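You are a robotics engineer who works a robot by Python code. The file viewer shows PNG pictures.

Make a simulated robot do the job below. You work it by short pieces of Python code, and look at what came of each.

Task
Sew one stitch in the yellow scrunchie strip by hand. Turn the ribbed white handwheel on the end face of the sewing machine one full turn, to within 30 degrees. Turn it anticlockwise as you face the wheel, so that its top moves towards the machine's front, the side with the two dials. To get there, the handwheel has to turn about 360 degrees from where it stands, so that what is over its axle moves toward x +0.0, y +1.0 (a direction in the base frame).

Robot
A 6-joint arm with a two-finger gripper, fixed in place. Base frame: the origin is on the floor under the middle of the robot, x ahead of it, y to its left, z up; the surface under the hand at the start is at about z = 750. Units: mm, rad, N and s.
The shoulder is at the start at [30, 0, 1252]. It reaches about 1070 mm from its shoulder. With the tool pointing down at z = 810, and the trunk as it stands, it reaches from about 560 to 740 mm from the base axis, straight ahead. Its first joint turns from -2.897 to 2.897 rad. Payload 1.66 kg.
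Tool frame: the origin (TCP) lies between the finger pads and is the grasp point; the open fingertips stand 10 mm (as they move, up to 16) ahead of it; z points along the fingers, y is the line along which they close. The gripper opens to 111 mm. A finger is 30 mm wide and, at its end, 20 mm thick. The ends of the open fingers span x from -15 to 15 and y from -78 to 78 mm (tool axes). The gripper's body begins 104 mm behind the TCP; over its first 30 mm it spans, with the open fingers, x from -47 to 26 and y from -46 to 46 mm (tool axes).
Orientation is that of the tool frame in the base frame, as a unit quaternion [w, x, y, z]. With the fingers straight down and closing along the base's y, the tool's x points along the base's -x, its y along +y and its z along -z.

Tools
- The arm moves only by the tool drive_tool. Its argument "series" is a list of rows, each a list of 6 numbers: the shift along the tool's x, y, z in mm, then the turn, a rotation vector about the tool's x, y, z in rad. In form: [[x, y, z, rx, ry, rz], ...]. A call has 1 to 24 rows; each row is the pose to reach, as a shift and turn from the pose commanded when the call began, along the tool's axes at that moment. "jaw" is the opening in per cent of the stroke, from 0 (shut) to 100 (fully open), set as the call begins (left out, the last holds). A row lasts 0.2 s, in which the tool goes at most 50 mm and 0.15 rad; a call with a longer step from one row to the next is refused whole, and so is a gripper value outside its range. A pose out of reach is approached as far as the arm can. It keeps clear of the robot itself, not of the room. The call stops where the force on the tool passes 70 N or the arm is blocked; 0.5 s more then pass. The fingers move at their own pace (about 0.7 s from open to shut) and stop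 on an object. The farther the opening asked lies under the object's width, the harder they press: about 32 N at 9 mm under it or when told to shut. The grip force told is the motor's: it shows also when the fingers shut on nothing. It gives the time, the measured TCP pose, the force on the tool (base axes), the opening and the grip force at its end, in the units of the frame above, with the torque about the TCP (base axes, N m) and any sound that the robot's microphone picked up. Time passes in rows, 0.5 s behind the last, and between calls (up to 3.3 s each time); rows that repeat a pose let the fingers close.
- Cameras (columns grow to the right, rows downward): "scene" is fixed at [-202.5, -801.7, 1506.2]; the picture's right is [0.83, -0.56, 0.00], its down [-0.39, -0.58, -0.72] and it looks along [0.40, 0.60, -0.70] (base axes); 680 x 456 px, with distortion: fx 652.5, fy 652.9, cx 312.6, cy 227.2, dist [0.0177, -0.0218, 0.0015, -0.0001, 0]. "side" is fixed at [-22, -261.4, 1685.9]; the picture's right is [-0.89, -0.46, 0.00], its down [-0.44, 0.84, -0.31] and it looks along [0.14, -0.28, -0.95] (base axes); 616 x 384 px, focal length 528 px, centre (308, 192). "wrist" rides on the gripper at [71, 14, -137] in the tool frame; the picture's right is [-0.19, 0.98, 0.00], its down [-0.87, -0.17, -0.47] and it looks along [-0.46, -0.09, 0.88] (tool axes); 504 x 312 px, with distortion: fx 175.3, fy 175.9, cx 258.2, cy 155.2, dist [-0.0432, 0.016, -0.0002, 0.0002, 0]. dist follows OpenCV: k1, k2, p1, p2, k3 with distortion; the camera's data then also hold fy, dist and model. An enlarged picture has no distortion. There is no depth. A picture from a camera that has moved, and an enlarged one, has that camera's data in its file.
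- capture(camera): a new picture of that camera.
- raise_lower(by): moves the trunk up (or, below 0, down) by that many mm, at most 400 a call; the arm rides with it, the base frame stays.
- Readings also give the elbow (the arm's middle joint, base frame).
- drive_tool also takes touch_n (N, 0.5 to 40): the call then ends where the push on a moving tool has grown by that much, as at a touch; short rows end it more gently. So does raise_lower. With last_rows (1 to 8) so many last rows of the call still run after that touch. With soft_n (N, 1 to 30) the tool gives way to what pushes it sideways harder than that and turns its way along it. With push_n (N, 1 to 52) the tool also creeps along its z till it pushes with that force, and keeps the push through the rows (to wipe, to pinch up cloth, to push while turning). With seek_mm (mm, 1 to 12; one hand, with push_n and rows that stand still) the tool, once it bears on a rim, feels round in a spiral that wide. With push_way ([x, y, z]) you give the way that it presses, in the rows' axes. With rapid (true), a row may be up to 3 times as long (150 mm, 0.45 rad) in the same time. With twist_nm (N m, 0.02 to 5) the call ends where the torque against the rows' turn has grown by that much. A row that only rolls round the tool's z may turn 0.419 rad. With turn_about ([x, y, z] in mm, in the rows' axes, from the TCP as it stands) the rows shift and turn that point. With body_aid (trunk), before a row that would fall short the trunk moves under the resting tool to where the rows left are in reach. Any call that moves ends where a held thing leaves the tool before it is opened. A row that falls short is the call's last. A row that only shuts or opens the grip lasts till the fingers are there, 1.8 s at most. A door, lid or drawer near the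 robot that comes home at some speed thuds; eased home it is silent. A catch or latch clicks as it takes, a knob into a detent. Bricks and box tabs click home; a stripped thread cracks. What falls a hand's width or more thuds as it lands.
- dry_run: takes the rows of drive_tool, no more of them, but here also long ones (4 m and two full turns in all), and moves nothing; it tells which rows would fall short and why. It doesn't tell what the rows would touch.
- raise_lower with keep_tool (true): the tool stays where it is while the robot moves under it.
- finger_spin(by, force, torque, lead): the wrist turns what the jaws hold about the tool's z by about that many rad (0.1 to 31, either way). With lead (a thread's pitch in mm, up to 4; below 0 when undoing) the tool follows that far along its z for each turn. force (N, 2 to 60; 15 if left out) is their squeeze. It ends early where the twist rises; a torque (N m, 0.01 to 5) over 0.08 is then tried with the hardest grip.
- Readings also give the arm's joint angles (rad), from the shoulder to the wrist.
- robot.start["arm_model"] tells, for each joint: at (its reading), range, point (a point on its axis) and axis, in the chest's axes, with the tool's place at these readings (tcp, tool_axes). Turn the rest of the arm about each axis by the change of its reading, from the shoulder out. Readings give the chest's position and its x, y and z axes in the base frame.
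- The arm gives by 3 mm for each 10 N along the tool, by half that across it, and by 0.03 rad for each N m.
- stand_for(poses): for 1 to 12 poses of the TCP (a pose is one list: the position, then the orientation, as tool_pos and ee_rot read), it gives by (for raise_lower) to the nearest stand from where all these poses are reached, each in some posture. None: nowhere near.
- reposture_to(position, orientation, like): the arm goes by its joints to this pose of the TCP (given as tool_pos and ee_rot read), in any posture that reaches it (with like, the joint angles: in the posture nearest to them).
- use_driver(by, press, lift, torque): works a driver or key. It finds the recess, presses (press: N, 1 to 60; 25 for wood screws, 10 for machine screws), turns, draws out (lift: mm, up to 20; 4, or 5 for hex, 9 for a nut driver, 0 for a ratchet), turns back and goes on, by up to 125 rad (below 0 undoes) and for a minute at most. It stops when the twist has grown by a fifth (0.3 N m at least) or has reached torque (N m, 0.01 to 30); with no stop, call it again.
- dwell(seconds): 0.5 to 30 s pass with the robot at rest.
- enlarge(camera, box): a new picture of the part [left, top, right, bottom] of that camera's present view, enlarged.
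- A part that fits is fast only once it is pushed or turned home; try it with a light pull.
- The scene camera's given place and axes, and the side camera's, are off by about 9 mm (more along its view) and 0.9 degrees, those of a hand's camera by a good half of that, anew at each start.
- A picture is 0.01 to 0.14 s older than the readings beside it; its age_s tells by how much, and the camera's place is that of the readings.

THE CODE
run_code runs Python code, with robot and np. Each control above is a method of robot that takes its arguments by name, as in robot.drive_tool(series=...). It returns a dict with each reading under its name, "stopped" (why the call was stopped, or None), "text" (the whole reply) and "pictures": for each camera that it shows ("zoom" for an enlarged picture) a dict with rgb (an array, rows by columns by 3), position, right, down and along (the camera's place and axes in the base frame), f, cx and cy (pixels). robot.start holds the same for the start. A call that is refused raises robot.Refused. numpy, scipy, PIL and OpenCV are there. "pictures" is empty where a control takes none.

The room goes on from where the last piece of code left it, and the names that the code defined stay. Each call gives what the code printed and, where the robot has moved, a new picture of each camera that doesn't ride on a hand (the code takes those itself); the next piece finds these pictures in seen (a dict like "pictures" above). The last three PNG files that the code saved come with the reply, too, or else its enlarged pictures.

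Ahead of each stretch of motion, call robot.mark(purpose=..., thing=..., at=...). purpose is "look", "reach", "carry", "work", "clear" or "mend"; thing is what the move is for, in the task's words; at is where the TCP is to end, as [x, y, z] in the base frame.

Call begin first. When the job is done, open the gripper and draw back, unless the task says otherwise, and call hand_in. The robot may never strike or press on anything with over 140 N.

Request:
begin()

```text
The code runs in /workdir/runs/start0.
time: 0.0
tool_pos: [163.6, -398.3, 1193.8]
ee_rot: [-0.001, 0.0, 1.0, 0.0]
ft_force: [0.6, 0.0, 1.0]
moment: [0.02, 0.0, -0.02]
opening: 110.8
gripper_force: 0.0
joint angles: [1.248, 0.07, 0.0, 2.126, 0.0, 1.571, -1.246]
elbow: [39.7, -23.0, 1623.8]
trunk travel left (down, up): [-250.0, 340.0]
chest position: [0.1, 0.1, 1252.6]
chest axes: [[1.0, -0.0004, 0.0], [0.0004, 1.0, 0.0], [0.0, 0.0, 1.0]]
at 0 s; pictures: scene, side
```

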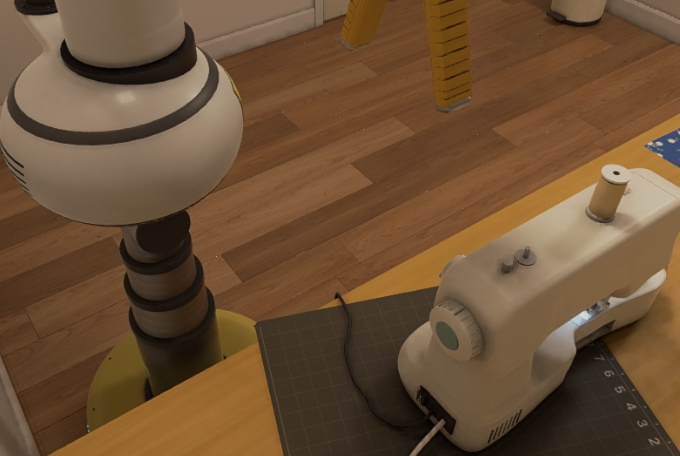

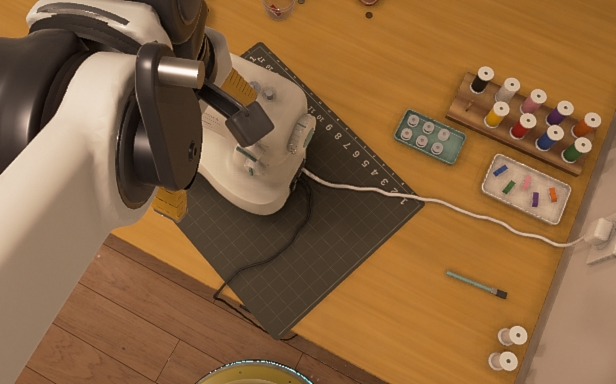

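```python
import numpy as np, json
from PIL import Image
print(robot.start.keys())
for k,v in robot.start.items():
    if k!='pictures': print(k, v)
for k,v in robot.start['pictures'].items():
    print(k,{a:b for a,b in v.items() if a!='rgb'})
w=robot.capture(camera='wrist')
print({a:b for a,b in w['pictures']['wrist'].items() if a!='rgb'})
Image.fromarray(w['pictures']['wrist']['rgb']).resize((1008,624),Image.LANCZOS).save('w0.png')
z1=robot.enlarge(camera='scene',box=[400,270,520,390])
Image.fromarray(z1['pictures']['zoom']['rgb']).save('z1.png')
print({a:b for a,b in z1['pictures']['zoom'].items() if a!='rgb'}, z1['pictures']['zoom']['rgb'].shape)
z2=robot.enlarge(camera='side',box=[240,80,350,190])
Image.fromarray(z2['pictures']['zoom']['rgb']).save('z2.png')
print({a:b for a,b in z2['pictures']['zoom'].items() if a!='rgb'}, z2['pictures']['zoom']['rgb'].shape)
```

```text
dict_keys(['stopped', 'text', 'time', 'tool_pos', 'ee_rot', 'ft_force', 'moment', 'opening', 'gripper_force', 'joint angles', 'elbow', 'trunk travel left (down, up)', 'chest position', 'chest axes', 'pictures', 'arm_model'])
stopped None
text time: 0.0
tool_pos: [163.6, -398.3, 1193.8]
ee_rot: [-0.001, 0.0, 1.0, 0.0]
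ft_force: [0.6, 0.0, 1.0]
moment: [0.02, 0.0, -0.02]
opening: 110.8
gripper_force: 0.0
joint angles: [1.248, 0.07, 0.0, 2.126, 0.0, 1.571, -1.246]
elbow: [39.7, -23.0, 1623.8]
trunk travel left (down, up): [-250.0, 340.0]
chest position: [0.1, 0.1, 1252.6]
chest axes: [[1.0, -0.0004, 0.0], [0.0004, 1.0, 0.0], [0.0, 0.0, 1.0]]
time 0.0
tool_pos [163.6, -398.3, 1193.8]
ee_rot [-0.001, 0.0, 1.0, 0.0]
ft_force [0.6, 0.0, 1.0]
moment [0.02, 0.0, -0.02]
opening 110.8
gripper_force 0.0
joint angles [1.248, 0.07, 0.0, 2.126, 0.0, 1.571, -1.246]
elbow [39.7, -23.0, 1623.8]
trunk travel left (down, up) [-250.0, 340.0]
chest position [0.1, 0.1, 1252.6]
chest axes [[1.0, -0.0004, 0.0], [0.0004, 1.0, 0.0], [0.0, 0.0, 1.0]]
arm_model {'at': [1.24739, 0.06964, 0.0, 2.12511, 0.0, 1.5708, -1.24704], 'range': [[-2.86234, 2.86234], [-0.90757, 1.46608], [0.0, 0.0], [0.48869, 2.9147], [-2.86234, 2.86234], [-2.00713, 2.00713], [-3.00197, 3.00197]], 'point': [[30.0, 0.0, -167.5], [30.0, 0.0, 0.0], [32.5, -7.4, 112.0], [38.3, -24.7, 373.5], [131.7, -303.4, 191.6], [163.5, -398.2, 191.6], [163.4, -398.2, 126.6]], 'axis': [[0.0, 0.0, -1.0], [0.0, 0.0, 0.0], [0.0, 0.0, 0.0], [0.0, 0.0, 0.0], [0.3178, -0.9482, 0.0], [0.9482, 0.3178, -0.0001], [0.0, -0.0001, -1.0]], 'slides': [False, False, False, False, False, False, False], 'tcp': [163.4, -398.2, -58.3], 'tool_axes': [[-1.0, 0.0004, 0.0], [0.0004, 1.0, -0.0001], [0.0, -0.0001, -1.0]]}
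scene {'position': array([-202.5, -801.7, 1506.2]), 'right': array([ 0.8302, -0.5574,  0.    ]), 'down': array([-0.3877, -0.5774, -0.7185]), 'along': array([ 0.4005,  0.5965, -0.6955]), 'f': 652.5, 'cx': 312.6, 'cy': 227.2, 'fy': 652.9, 'dist': array([ 0.0177, -0.0218,  0.0015, -0.0001,  0.    ]), 'model': 'radial', 'age_s': 0.044}
wrist {'position': array([  93.2, -384.4, 1332.2]), 'right': array([1.907e-01, 9.816e-01, 7.000e-04]), 'down': array([ 0.865 , -0.1684,  0.4727]), 'along': array([ 0.4642, -0.0896, -0.8813]), 'f': 175.3, 'cx': 258.2, 'cy': 155.2, 'fy': 175.9, 'dist': array([-0.0432,  0.016 , -0.0002,  0.0002,  0.    ]), 'model': 'radial', 'age_s': 0.044}
side {'position': array([ -22. , -261.4, 1685.9]), 'right': array([-0.8881, -0.4597,  0.    ]), 'down': array([-0.4365,  0.8432, -0.3137]), 'along': array([ 0.1442, -0.2786, -0.9495]), 'f': 527.5, 'cx': 308.0, 'cy': 192.0, 'age_s': 0.02}
{'position': array([  93.2, -384.4, 1332.2]), 'right': array([1.907e-01, 9.816e-01, 7.000e-04]), 'down': array([ 0.865 , -0.1684,  0.4727]), 'along': array([ 0.4642, -0.0896, -0.8813]), 'f': 175.3, 'cx': 258.2, 'cy': 155.2, 'fy': 175.9, 'dist': array([-0.0432,  0.016 , -0.0002,  0.0002,  0.    ]), 'model': 'radial', 'age_s': 0.044}
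{'position': array([-202.5, -801.7, 1506.2]), 'right': array([ 0.8302, -0.5574,  0.    ]), 'down': array([-0.3877, -0.5774, -0.7185]), 'along': array([ 0.4005,  0.5965, -0.6955]), 'f': 2483.5, 'cx': -220.1, 'cy': -162.3, 'age_s': 0.044} (455, 680, 3)
{'position': array([ -22. , -261.4, 1685.9]), 'right': array([-0.8881, -0.4597,  0.    ]), 'down': array([-0.4365,  0.8432, -0.3137]), 'along': array([ 0.1442, -0.2786, -0.9495]), 'f': 1841.5, 'cx': 353.4, 'cy': 391.0, 'age_s': 0.02} (384, 616, 3)
at 0 s; pictures: w0.png, z1.png, z2.png
```

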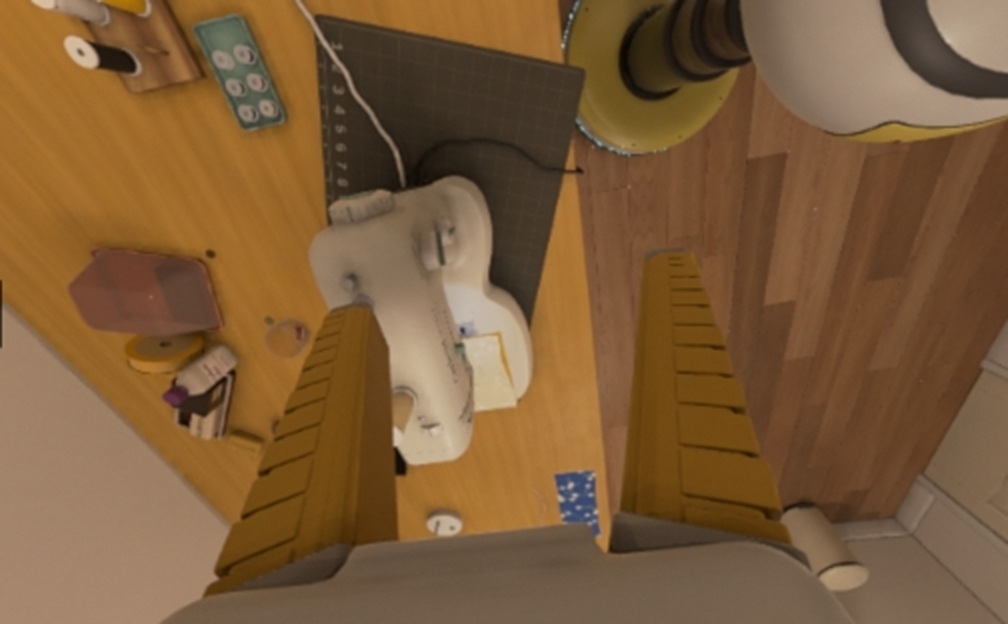

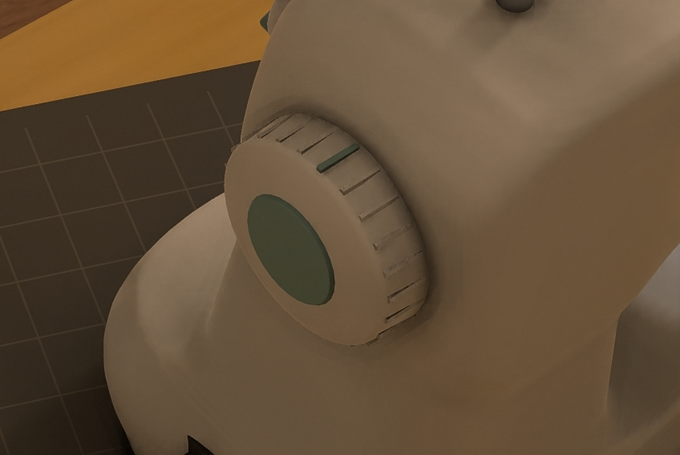

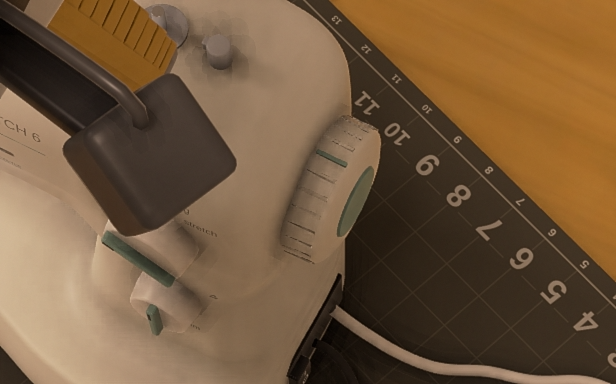

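```python
def cam(p): return {a:b for a,b in p.items() if a!='rgb'}
A=robot.enlarge(camera='scene',box=[420,290,500,370])['pictures']['zoom']
B=robot.enlarge(camera='side',box=[270,100,335,165])['pictures']['zoom']
C=robot.enlarge(camera='wrist',box=[150,75,260,150])['pictures']['zoom']
for n,p in zip('ABC',(A,B,C)):
    print(cam(p),p['rgb'].shape)
    im=Image.fromarray(p['rgb']); im=im.resize((im.width*2,im.height*2),Image.BICUBIC)
    arr=np.array(im).astype(float); arr=np.clip(arr*1.5,0,255).astype('uint8')
    Image.fromarray(arr).save(n+'.png')
```

```text
{'position': array([-202.5, -801.7, 1506.2]), 'right': array([ 0.8302, -0.5574,  0.    ]), 'down': array([-0.3877, -0.5774, -0.7185]), 'along': array([ 0.4005,  0.5965, -0.6955]), 'f': 3722.5, 'cx': -499.6, 'cy': -356.9, 'age_s': 0.044} (455, 680, 3)
{'position': array([ -22. , -261.4, 1685.9]), 'right': array([-0.8881, -0.4597,  0.    ]), 'down': array([-0.4365,  0.8432, -0.3137]), 'along': array([ 0.1442, -0.2786, -0.9495]), 'f': 3116.4, 'cx': 340.5, 'cy': 543.5, 'age_s': 0.02} (384, 616, 3)
{'position': array([  93.2, -384.4, 1332.2]), 'right': array([1.907e-01, 9.816e-01, 7.000e-04]), 'down': array([ 0.865 , -0.1684,  0.4727]), 'along': array([ 0.4642, -0.0896, -0.8813]), 'f': 717.3, 'cx': 474.2, 'cy': 333.6, 'age_s': 0.044} (313, 504, 3)
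at 0 s; pictures: A.png, B.png, C.png
```

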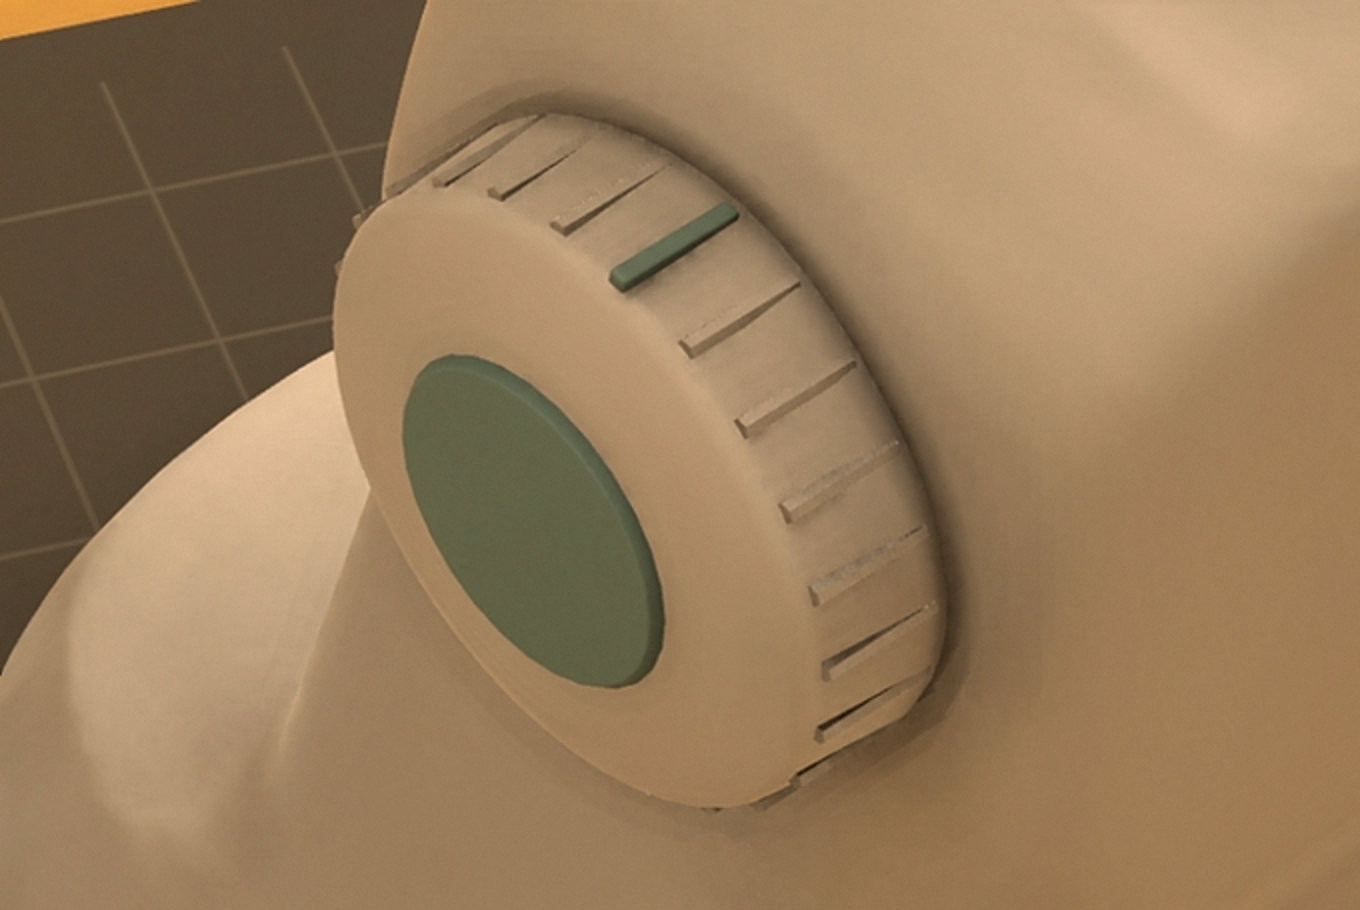

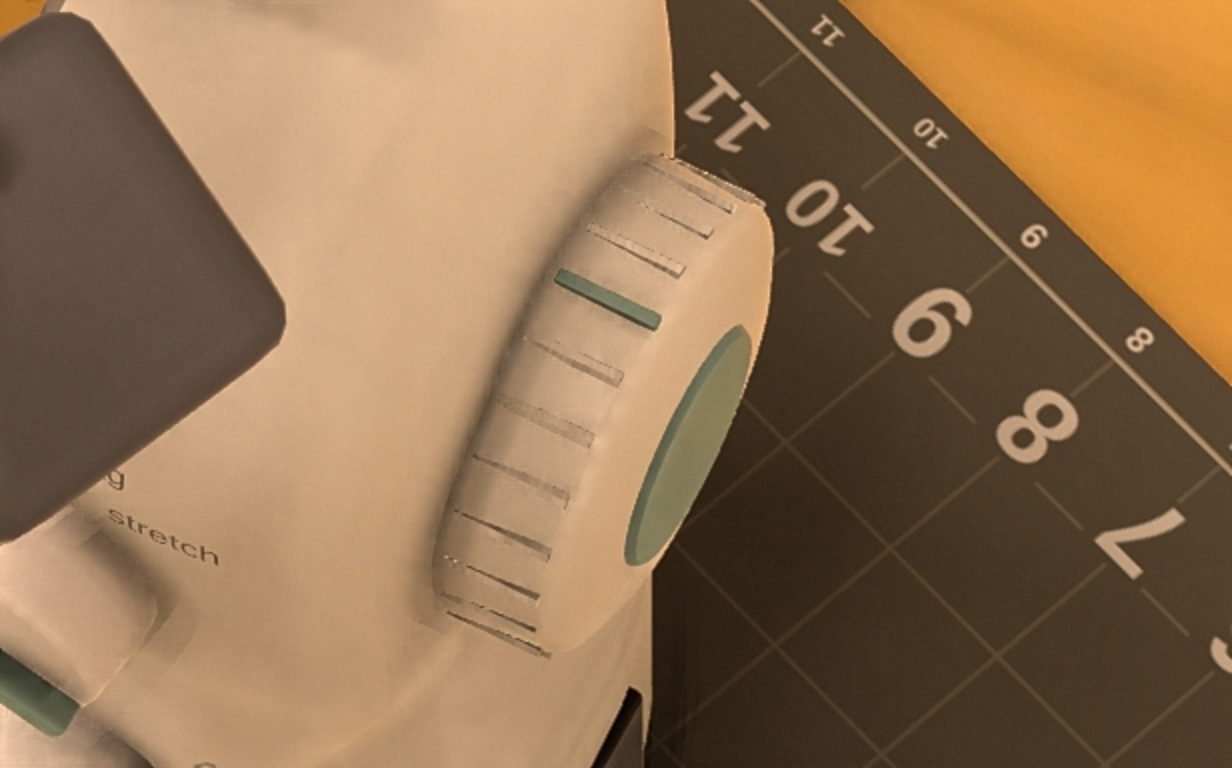

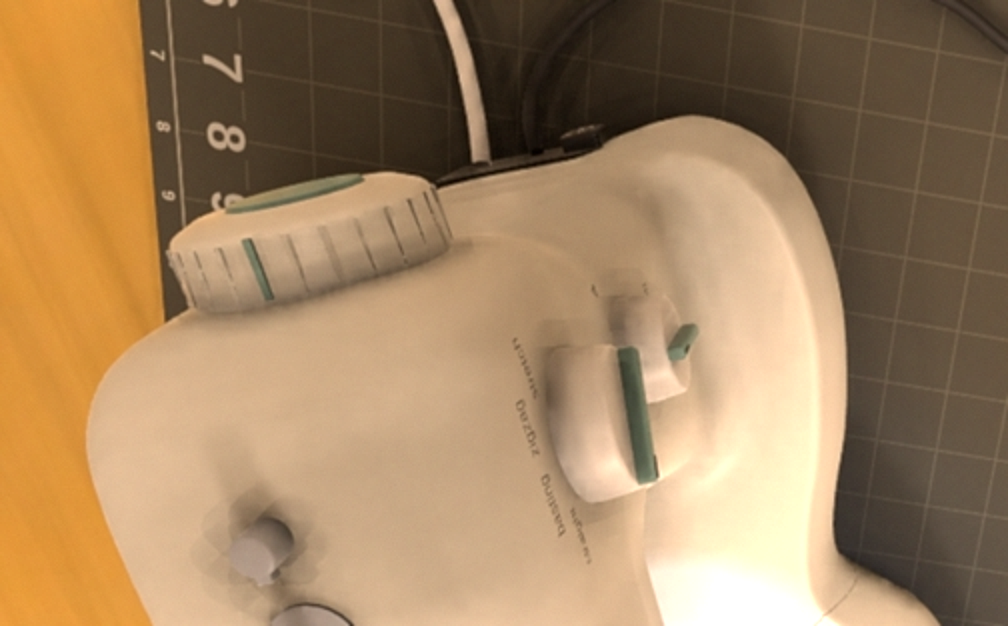

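```python
def ray(p,u,v):
    d=p['along']+p['right']*(u-p['cx'])/p['f']+p['down']*(v-p['cy'])/p['f']
    return np.array(p['position'],float),d/np.linalg.norm(d)
def tri(rs):
    M=np.zeros((3,3));b=np.zeros(3)
    for o,d in rs:
        P=np.eye(3)-np.outer(d,d);M+=P;b+=P@o
    x=np.linalg.solve(M,b)
    return x,[np.round((np.eye(3)-np.outer(d,d))@(o-x),1) for o,d in rs]
def proj(p,X):
    X=np.atleast_2d(X)-p['position']
    z=X@p['along']
    return np.stack([p['cx']+p['f']*(X@p['right'])/z,p['cy']+p['f']*(X@p['down'])/z],-1)
h=lambda u:(u+0.5)/2-0.5
obs={'hub':[(530,523),(692,447),(294,192)],'ribo':[(618,275),(655,320),(248,241)],'ribi':[(730,207),(558,275),(270,298)]}
for k,o in obs.items():
    rs=[ray(p,h(u),h(v)) for p,(u,v) in zip((A,B,C),o)]
    print(k,tri(rs))
    print('   AB',tri(rs[:2])[0],'AC',tri([rs[0],rs[2]])[0],'BC',tri(rs[1:])[0])
```

```text
hub (array([ 125.21061469, -548.69796738,  974.43355464]), [array([ 2.4, -1.4,  0.8]), array([-1.4,  2.8, -1.4]), array([-0.9, -1.5,  0.6])])
   AB [ 126.60107749 -547.81841108  971.99721958] AC [ 125.32471768 -550.25457184  976.63761531] BC [ 122.22007254 -542.70381341  986.3228804 ]
ribo (array([ 130.13453771, -548.53907524, 1005.69764581]), [array([ 1.9, -1.1,  0.7]), array([-1.2,  2.5, -1.3]), array([-0.7, -1.3,  0.6])])
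   AB [ 131.29318438 -547.72150426 1003.61719653] AC [ 130.21125479 -549.91963465 1007.48841496] BC [ 126.78468109 -541.3011622  1019.79517209]
ribi (array([ 143.0026874 , -548.55513342, 1005.98240019]), [array([ 1.8, -1.1,  0.7]), array([-1. ,  2.7, -1.4]), array([-0.8, -1.5,  0.7])])
   AB [ 144.38253803 -547.62379398 1003.63192995] AC [ 142.88106697 -550.05632884 1007.94352969] BC [ 137.60910543 -537.40885781 1028.49936996]
at 0 s; pictures: none, as the robot has not moved
```

```python
from scipy.spatial.transform import Rotation as Rot
def save(p,n,s=2,g=1.4):
    im=Image.fromarray(p['rgb']); im=im.resize((int(im.width*s),int(im.height*s)),Image.BICUBIC)
    Image.fromarray(np.clip(np.array(im).astype(float)*g,0,255).astype('uint8')).save(n+'.png')
N0=robot.enlarge(camera='wrist',box=[200,140,290,215])['pictures']['zoom']; save(N0,'N0',2,1.0)
S0=robot.enlarge(camera='scene',box=[380,150,680,456])['pictures']['zoom']; save(S0,'S0',2)
F0=robot.enlarge(camera='scene',box=[330,0,490,125])['pictures']['zoom']; save(F0,'F0',2)
print(cam(S0),cam(F0))
def q2R(q): return Rot.from_quat([q[1],q[2],q[3],q[0]]).as_matrix()
def R2q(R):
    q=Rot.from_matrix(R).as_quat(); return [q[3],q[0],q[1],q[2]]
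L1=374.4;L2=345.6;L3=100.;L4=250.
def rv(a,t): return Rot.from_rotvec(np.array(a,float)*t).as_matrix()
def fk(q,zc=1252.3):
    q1,q2,_,q4,q5,q6,q7=q
    R1=rv([0,0,-1],q1)
    r=L1*np.sin(q2)+L2*np.sin(q4)+L3; z=L1*np.cos(q2)+L2*np.cos(q4)
    W=np.array([30,0,zc])+R1@np.array([r,0,z])
    R=R1@rv([1,0,0],q5)@rv([0,1,0],q6)@rv([1,0,0],q7)@np.array([[0,0,1],[0,1,0],[-1,0,0]])
    return W+L4*R[:,2],R,W
def ik(p,R,zc=1252.3,q7ref=0):
    W=p-L4*R[:,2]; d=W-np.array([30,0,zc]); q1=np.arctan2(-d[1],d[0]); r=np.hypot(d[0],d[1])-L3; D=np.hypot(r,d[2]); b=np.arctan2(r,d[2])
    q2=b-np.arccos((L1**2+D**2-L2**2)/(2*L1*D)); q4=b+np.arccos((L2**2+D**2-L1**2)/(2*L2*D))
    M=rv([0,0,-1],q1).T@R@np.array([[0,0,1],[0,1,0],[-1,0,0]]).T
    e=Rot.from_matrix(M).as_euler('XYX')
    return np.array([q1,q2,0,q4,e[0],e[1],e[2]])
q0=np.array(robot.start['joint angles'])
print(fk(q0))
Rg=np.array([[0,0,1],[0,-1,0],[1,0,0]],float).T  # columns: x=+Z, y=-Y, z=+X
for x in (60,80,128):
    print(x,ik(np.array([x,-548.7,974.5]),Rg).round(3))
poses=[[x,-548.7,974.5]+R2q(Rg@rv([0,0,1],a)) for x in (75,128) for a in (0,-np.pi/2,-np.pi)]
print(robot.stand_for(poses=poses)['text'])
```

```text
{'position': array([-202.5, -801.7, 1506.2]), 'right': array([ 0.8302, -0.5574,  0.    ]), 'down': array([-0.3877, -0.5774, -0.7185]), 'along': array([ 0.4005,  0.5965, -0.6955]), 'f': 974.1, 'cx': 129.4, 'cy': 115.2, 'age_s': 0.044} {'position': array([-202.5, -801.7, 1506.2]), 'right': array([ 0.8302, -0.5574,  0.    ]), 'down': array([-0.3877, -0.5774, -0.7185]), 'along': array([ 0.4005,  0.5965, -0.6955]), 'f': 2379.8, 'cx': -15.0, 'cy': 827.8, 'age_s': 0.044}
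(array([ 163.17649986, -398.14113174, 1193.61167487]), array([[-9.99997998e-01,  2.00000490e-03, -6.46091525e-05],
       [ 1.99999239e-03,  9.99997981e-01,  1.93153906e-04],
       [ 6.49953309e-05,  1.93024301e-04, -9.99999979e-01]]), array([ 163.19265215, -398.18942022, 1443.61166969]))
60 [1.952 1.446 0.    2.788 1.571 1.952 1.571]
80 [1.92  1.44  0.    2.809 1.571 1.92  1.571]
128 [1.841 1.428 0.    2.852 1.571 1.841 1.571]
by: 0.0
at 0 s; pictures: scene, side, N0.png, S0.png, F0.png
```

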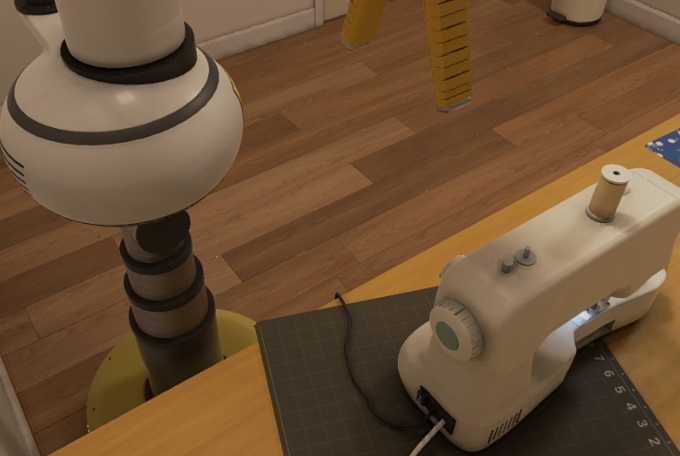

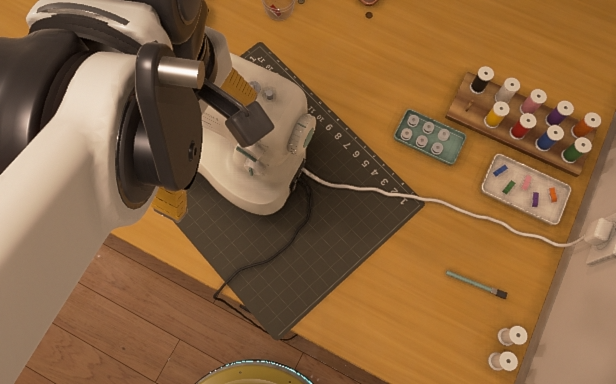

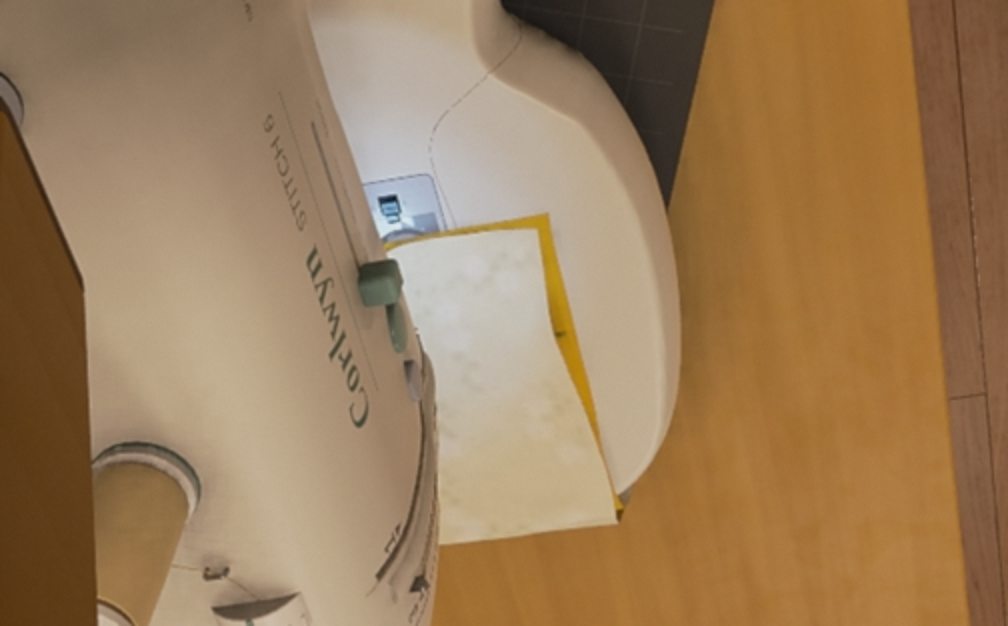

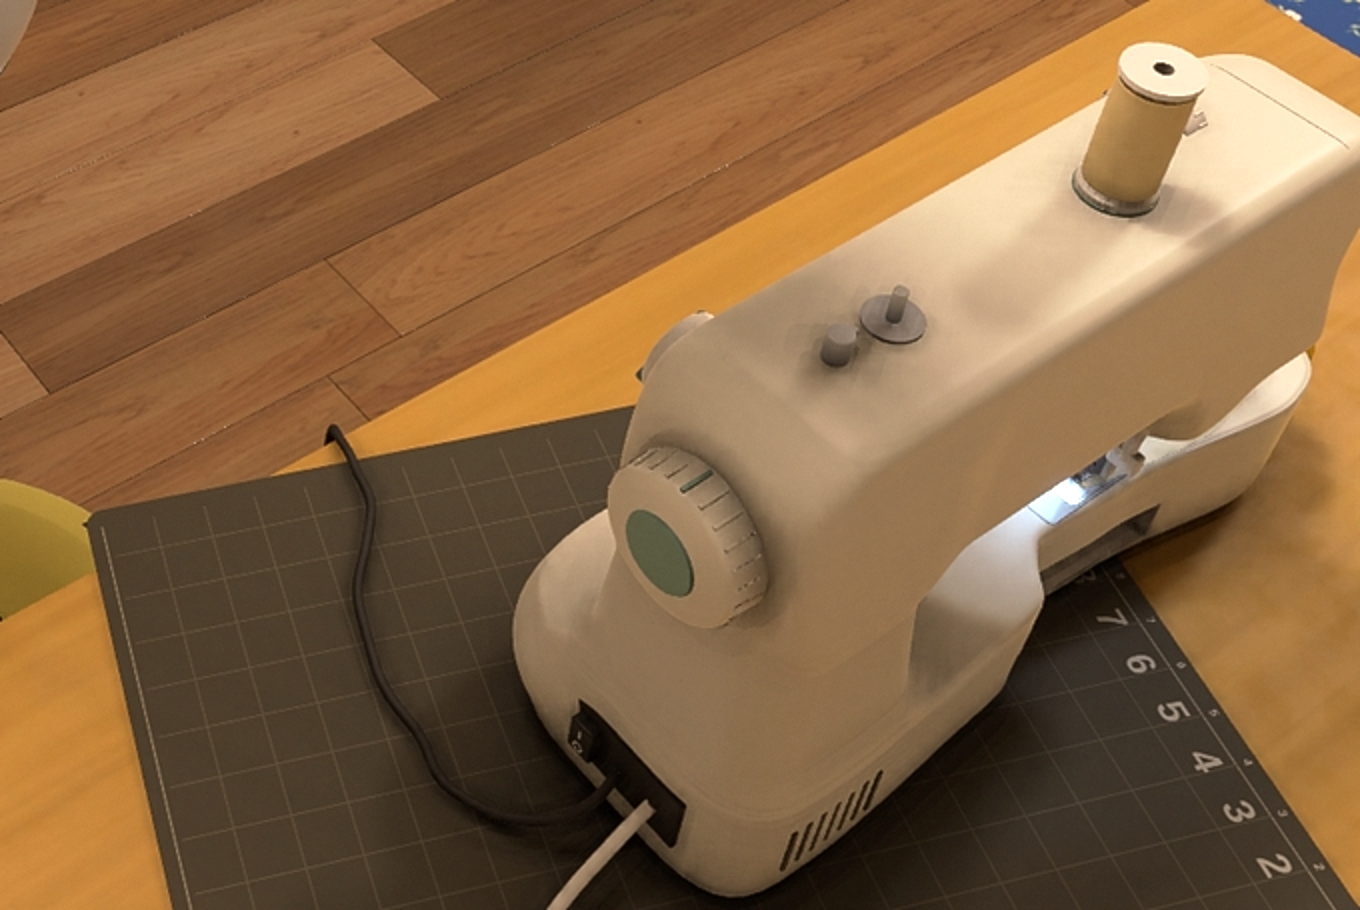

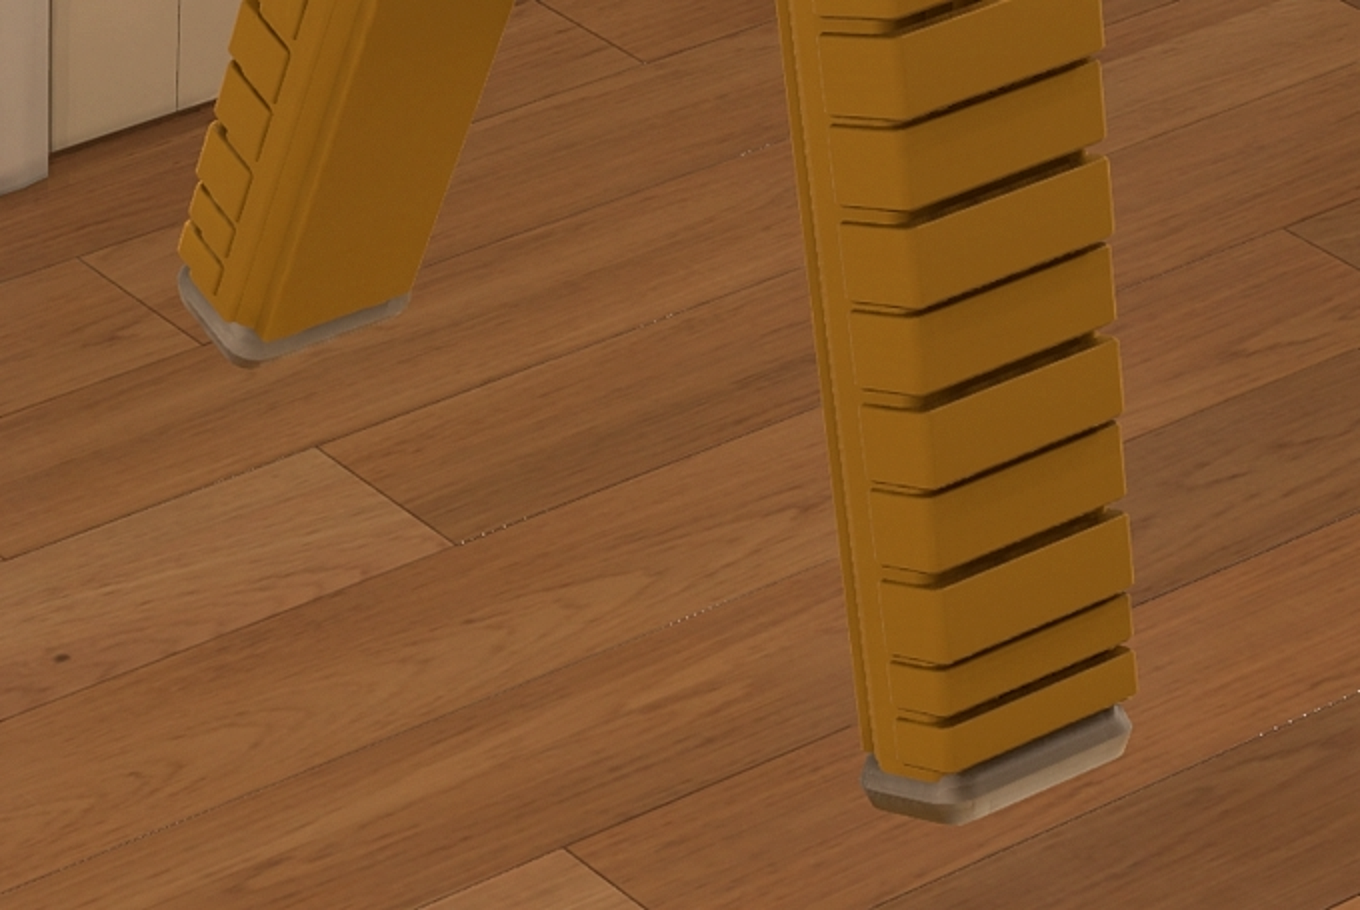

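```python
for uv in [(513,382),(555,262),(585,175)]:
    o,d=ray(robot.start['pictures']['side'],*uv); print('table edge at wall',(o+d*(750-o[2])/d[2]).round(0))
def rows_from(p0,R0,poses):
    out=[]
    for p,R in poses:
        out.append([float(v) for v in list(R0.T@(p-p0))+list(Rot.from_matrix(R0.T@R).as_rotvec())])
    return out
p0=np.array(robot.start['tool_pos']); R0=q2R(robot.start['ee_rot'])
Rd=np.diag([-1.,1,-1])
pre=np.array([80,-548.7,974.5])
c1=np.array([95,-440,1170.]); c2=np.array([55,-548.7,1030.])
poses=[]
for i in range(1,25):
    t=i/24; e=0.5*t+0.5*(3*t*t-2*t**3)
    p=(1-e)**3*p0+3*(1-e)**2*e*c1+3*(1-e)*e*e*c2+e**3*pre
    R=rv([0,-1,0],t*np.pi/2)@Rd@rv([0,0,1],t*np.pi)
    poses.append((p,R))
pp,Rp=p0,R0
for p,R in poses:
    pts=np.array([p+R@np.array([a,b,16]) for a in(-15,15) for b in(-78,78)])
    print(p.round(0),round(np.linalg.norm(p-pp),1),round(Rot.from_matrix(Rp.T@R).magnitude(),3),ik(p,R).round(2),'tipmaxx',pts[:,0].max().round(),'minz',pts[:,2].min().round())
    pp,Rp=p,R
rows1=rows_from(p0,R0,poses)
print(robot.dry_run(series=rows1)['text'])
# then on to the wheel and through the half turn
more=[poses[i] for i in (3,7,11,15,19,23)]+[(np.array([128,-548.7,974.5]),Rg@rv([0,0,1],-a)) for a in np.linspace(0,np.pi,9)]
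print(robot.dry_run(series=rows_from(p0,R0,more))['text'])
```

```text
table edge at wall [-337. -397.  750.]
table edge at wall [-333. -622.  750.]
table edge at wall [-329. -807.  750.]
[ 159. -401. 1192.] 5.9 0.147 [ 1.3   0.07  0.    2.13  0.06  1.55 -1.17] tipmaxx 185.0 minz 1174.0
[ 153. -405. 1189.] 7.4 0.146 [ 1.35  0.07  0.    2.15  0.13  1.54 -1.09] tipmaxx 190.0 minz 1169.0
[ 147. -410. 1185.] 8.8 0.146 [ 1.41  0.08  0.    2.17  0.19  1.54 -1.02] tipmaxx 193.0 minz 1161.0
[ 140. -416. 1181.] 10.3 0.146 [ 1.46  0.1   0.    2.2   0.26  1.54 -0.94] tipmaxx 194.0 minz 1152.0
[ 133. -423. 1174.] 11.7 0.146 [ 1.52  0.14  0.    2.23  0.33  1.55 -0.87] tipmaxx 194.0 minz 1140.0
[ 126. -431. 1167.] 13.1 0.146 [ 1.57  0.18  0.    2.27  0.39  1.57 -0.79] tipmaxx 193.0 minz 1127.0
[ 118. -439. 1158.] 14.5 0.146 [ 1.62  0.23  0.    2.32  0.46  1.59 -0.7 ] tipmaxx 189.0 minz 1112.0
[ 111. -448. 1147.] 15.7 0.146 [ 1.67  0.29  0.    2.37  0.52  1.62 -0.61] tipmaxx 184.0 minz 1096.0
[ 104. -458. 1136.] 16.7 0.146 [ 1.71  0.36  0.    2.42  0.58  1.65 -0.51] tipmaxx 178.0 minz 1079.0
[  98. -469. 1123.] 17.4 0.146 [ 1.75  0.44  0.    2.46  0.65  1.68 -0.4 ] tipmaxx 170.0 minz 1062.0
[  92. -479. 1110.] 17.9 0.146 [ 1.78  0.52  0.    2.51  0.71  1.71 -0.29] tipmaxx 162.0 minz 1046.0
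[  87. -489. 1096.] 18.0 0.146 [ 1.81  0.6   0.    2.56  0.77  1.74 -0.17] tipmaxx 153.0 minz 1030.0
[  82. -499. 1082.] 17.8 0.146 [ 1.84  0.69  0.    2.59  0.83  1.77 -0.05] tipmaxx 147.0 minz 1012.0
[  79. -508. 1068.] 17.3 0.146 [1.86 0.77 0.   2.63 0.9  1.8  0.08] tipmaxx 140.0 minz 995.0
[  76. -517. 1054.] 16.5 0.146 [1.87 0.85 0.   2.66 0.96 1.82 0.22] tipmaxx 132.0 minz 980.0
[  74. -525. 1041.] 15.4 0.146 [1.89 0.93 0.   2.69 1.02 1.84 0.36] tipmaxx 125.0 minz 968.0
[  73. -531. 1028.] 14.1 0.146 [1.9  1.01 0.   2.71 1.09 1.86 0.5 ] tipmaxx 119.0 minz 958.0
[  73. -537. 1017.] 12.6 0.146 [1.91 1.08 0.   2.73 1.16 1.88 0.65] tipmaxx 112.0 minz 950.0
[  73. -541. 1007.] 11.1 0.146 [1.91 1.15 0.   2.75 1.22 1.9  0.8 ] tipmaxx 107.0 minz 945.0
[  74. -544.  998.] 9.6 0.146 [1.92 1.21 0.   2.76 1.29 1.91 0.95] tipmaxx 103.0 minz 944.0
[  75. -547.  990.] 8.1 0.146 [1.92 1.27 0.   2.77 1.36 1.91 1.11] tipmaxx 99.0 minz 944.0
[  77. -548.  984.] 6.8 0.146 [1.92 1.33 0.   2.79 1.43 1.92 1.26] tipmaxx 97.0 minz 947.0
[  78. -549.  979.] 5.5 0.146 [1.92 1.39 0.   2.8  1.5  1.92 1.42] tipmaxx 96.0 minz 952.0
[  80. -549.  974.] 4.4 0.146 [1.92 1.44 0.   2.81 1.57 1.92 1.57] tipmaxx 96.0 minz 960.0
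every row is in reach
would fall short: row 7, 8 (row 7: joint 2, 5 at its end (1 is at the shoulder); short by 46.0 mm and 6.126 rad; another posture of the arm reaches the last pose; with body_aid the robot looks for a place from which the rows are in reach)
at 0 s; pictures: scene, side
```

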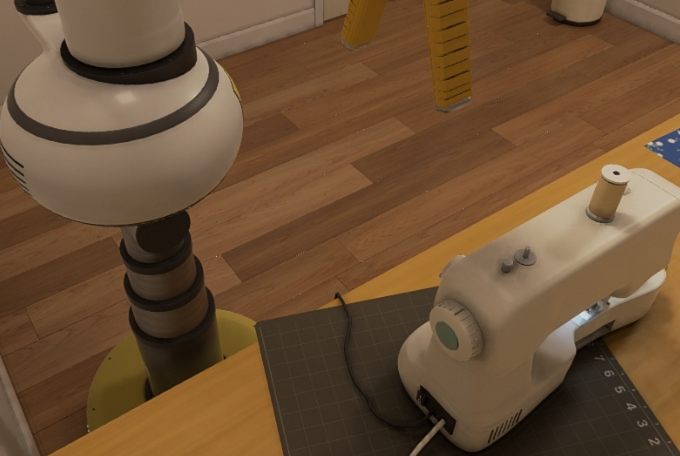

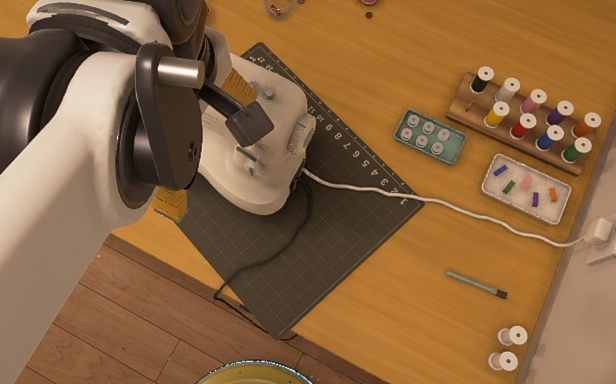

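```python
def rows_from(p0,R0,poses):
    out=[];prev=np.zeros(3)
    for p,R in poses:
        r=Rot.from_matrix(R0.T@R).as_rotvec(); n=np.linalg.norm(r)
        if n>1e-9:
            c=[r*(1+k*2*np.pi/n) for k in(-1,0,1)]; r=min(c,key=lambda v:np.linalg.norm(v-prev))
        prev=r
        out.append([float(v) for v in list(R0.T@(p-p0))+list(r)])
    return out
rows1=rows_from(p0,R0,poses)
print(np.round(rows1[-2:],3))
print(robot.dry_run(series=rows1)['text'])
print(robot.dry_run(series=rows_from(p0,R0,more))['text'])
def boxd(P,lo,hi): return np.linalg.norm(np.maximum(0,np.maximum(np.array(lo)-P,P-np.array(hi))),axis=1).min()
for p,R in poses:
    pts=np.array([p+R@np.array([a,b,c]) for a in(-15,15) for b in(-78,-45,45,78) for c in (16,-20,-60)]+[p+R@np.array([a,b,-137]) for a in (60,105) for b in(-15,45)])
    print(round(boxd(pts,[143,-620,750],[460,-440,1040])),round(boxd(pts,[123,-583,940],[146,-514,1009])),end=' | ')
```

```text
[[ 8.48160e+01 -1.50224e+02  2.15444e+02 -2.08200e+00 -1.36000e-01
   2.21900e+00]
 [ 8.31610e+01 -1.50400e+02  2.19467e+02 -2.22400e+00 -0.00000e+00
   2.21900e+00]]
every row is in reach
every row is in reach
135 169 | 131 164 | 126 158 | 120 150 | 114 141 | 108 131 | 100 121 | 93 111 | 86 101 | 81 93 | 78 82 | 78 72 | 67 66 | 57 62 | 49 60 | 44 55 | 42 43 | 41 35 | 40 31 | 41 31 | 44 28 | 46 27 | 47 29 | 47 29 |
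at 0 s; pictures: scene, side
```

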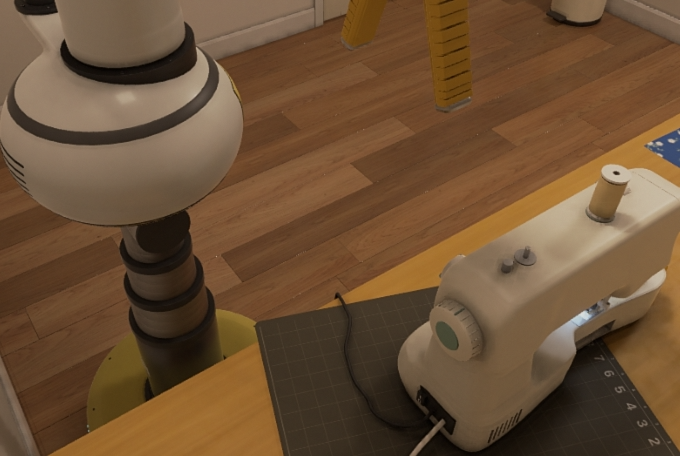

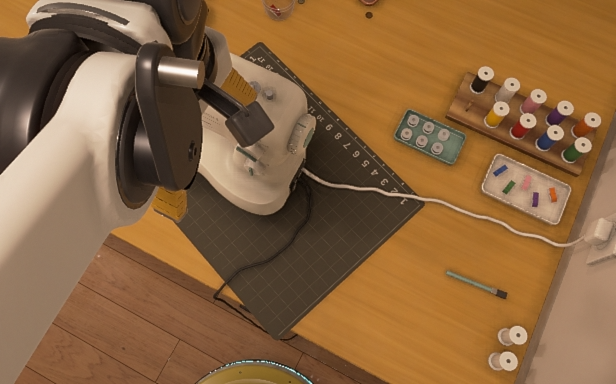

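```python
W0=robot.enlarge(camera='wrist',box=[140,100,370,200])['pictures']['zoom']
W0full=robot.enlarge(camera='wrist',box=[0,0,504,312])['pictures']['zoom']
robot.mark(purpose='reach',thing='ribbed white handwheel',at=[float(v) for v in pre])
r1=robot.drive_tool(series=rows1,jaw=75)
print(r1['text'])
w1=robot.capture(camera='wrist')['pictures']['wrist']; save(w1,'w1',2,1.0)
D=robot.enlarge(camera='wrist',box=[178,70,338,190])['pictures']['zoom']; save(D,'D',2,1.1)
E=robot.enlarge(camera='scene',box=[340,260,510,420])['pictures']['zoom']; save(E,'E',2,1.4)
print(cam(D),cam(E))
```

```text
time: 5.3
tool_pos: [80.7, -548.4, 974.2]
ee_rot: [-0.001, 0.707, 0.001, 0.707]
ft_force: [0.1, -0.1, 0.4]
moment: [0.0, -0.01, 0.0]
opening: 83.1
gripper_force: 0.8
joint angles: [1.92, 1.442, 0.0, 2.81, 1.571, 1.922, 1.573]
elbow: [-92.4, -347.1, 1301.2]
joints allow a turn about the tool's z of: [1.396, -4.538]
trunk travel left (down, up): [-250.0, 340.0]
chest position: [0.1, 0.2, 1252.6]
chest axes: [[1.0, 0.0, 0.0], [0.0, 1.0, -0.0001], [0.0, 0.0001, 1.0]]
{'position': array([ -57. , -563.7, 1046.5]), 'right': array([ 0.001 , -0.9815, -0.1913]), 'down': array([-0.4707,  0.1683, -0.8661]), 'along': array([ 0.8823,  0.091 , -0.4618]), 'f': 451.5, 'cx': 252.5, 'cy': 222.2, 'age_s': 0.04} {'position': array([-202.5, -801.7, 1506.2]), 'right': array([ 0.8302, -0.5574,  0.    ]), 'down': array([-0.3877, -0.5774, -0.7185]), 'along': array([ 0.4005,  0.5965, -0.6955]), 'f': 1862.3, 'cx': 19.7, 'cy': -93.2, 'age_s': 0.041}
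at 5 s; pictures: scene, side, w1.png, D.png, E.png
```

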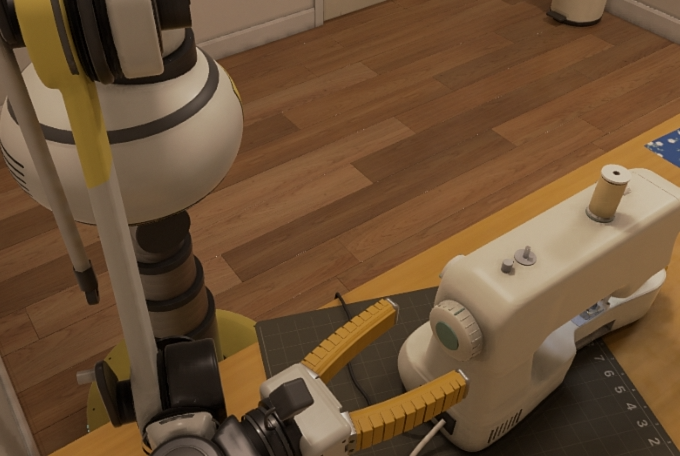

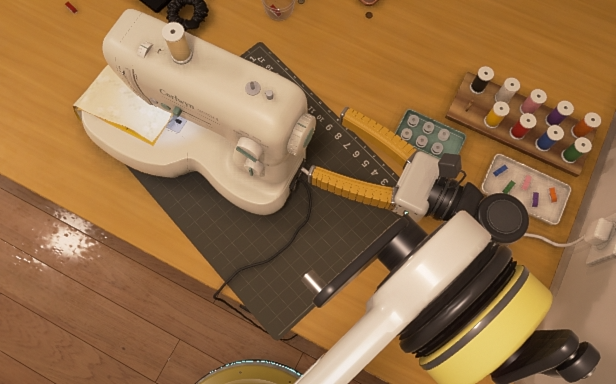

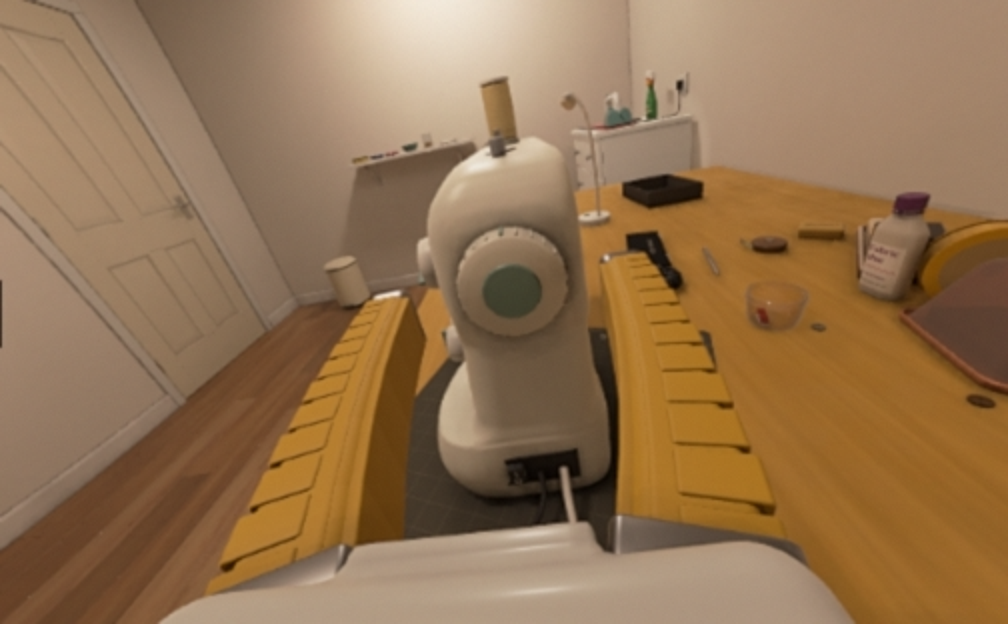

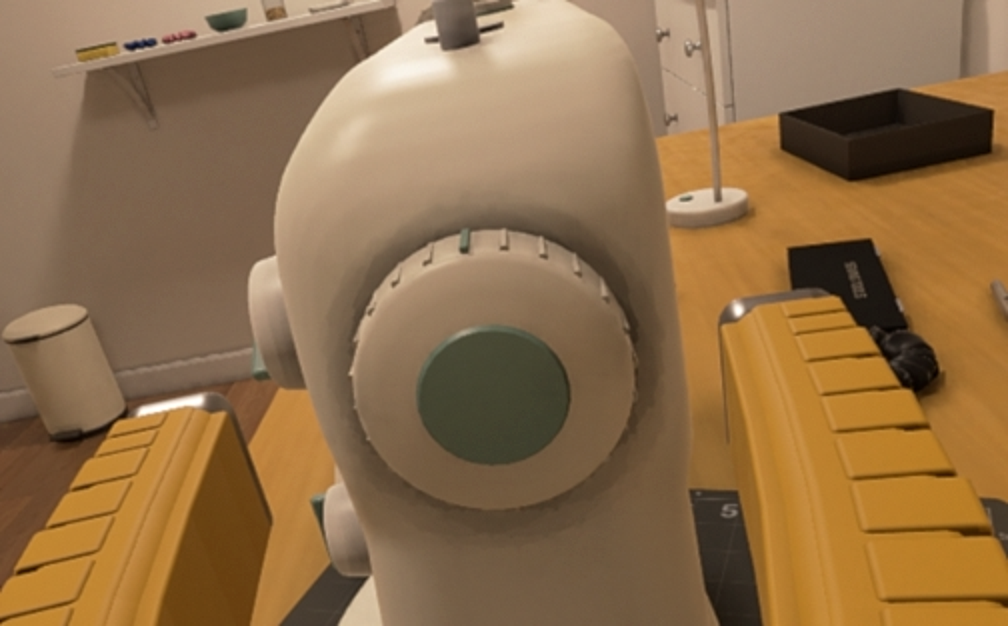

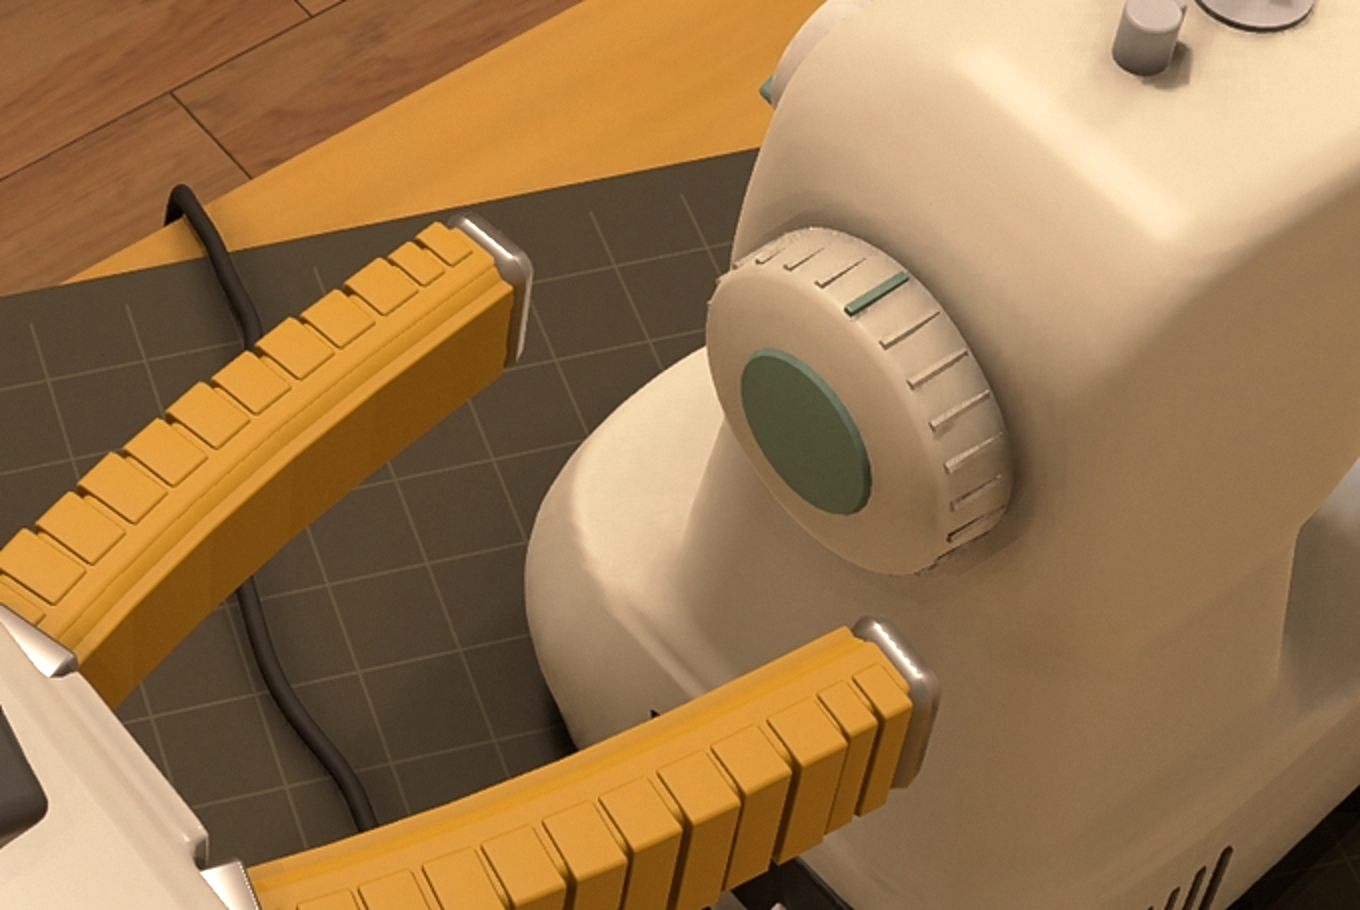

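```python
G=robot.enlarge(camera='side',box=[275,95,375,195])['pictures']['zoom']; save(G,'G',2.5,1.2)
H=robot.enlarge(camera='scene',box=[370,285,490,400])['pictures']['zoom']; save(H,'H',2.5,1.2)
I=robot.enlarge(camera='wrist',box=[180,105,330,180])['pictures']['zoom']; save(I,'I',3,1.2)
NS0=robot.enlarge(camera='side',box=[60,40,210,160])['pictures']['zoom']
for p in (G,H,I): print(cam(p),p['rgb'].shape)
```

```text
{'position': array([ -22. , -261.4, 1685.9]), 'right': array([-0.8881, -0.4597,  0.    ]), 'down': array([-0.4365,  0.8432, -0.3137]), 'along': array([ 0.1442, -0.2786, -0.9495]), 'f': 2025.7, 'cx': 242.7, 'cy': 372.5, 'age_s': 0.05} (384, 616, 3)
{'position': array([-202.5, -801.7, 1506.2]), 'right': array([ 0.8302, -0.5574,  0.    ]), 'down': array([-0.3877, -0.5774, -0.7185]), 'along': array([ 0.4005,  0.5965, -0.6955]), 'f': 2590.8, 'cx': -125.6, 'cy': -228.7, 'age_s': 0.041} (455, 680, 3)
{'position': array([ -57. , -563.7, 1046.5]), 'right': array([ 0.001 , -0.9815, -0.1913]), 'down': array([-0.4707,  0.1683, -0.8661]), 'along': array([ 0.8823,  0.091 , -0.4618]), 'f': 582.7, 'cx': 263.0, 'cy': 198.9, 'age_s': 0.04} (313, 504, 3)
at 5 s; pictures: G.png, H.png, I.png
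```

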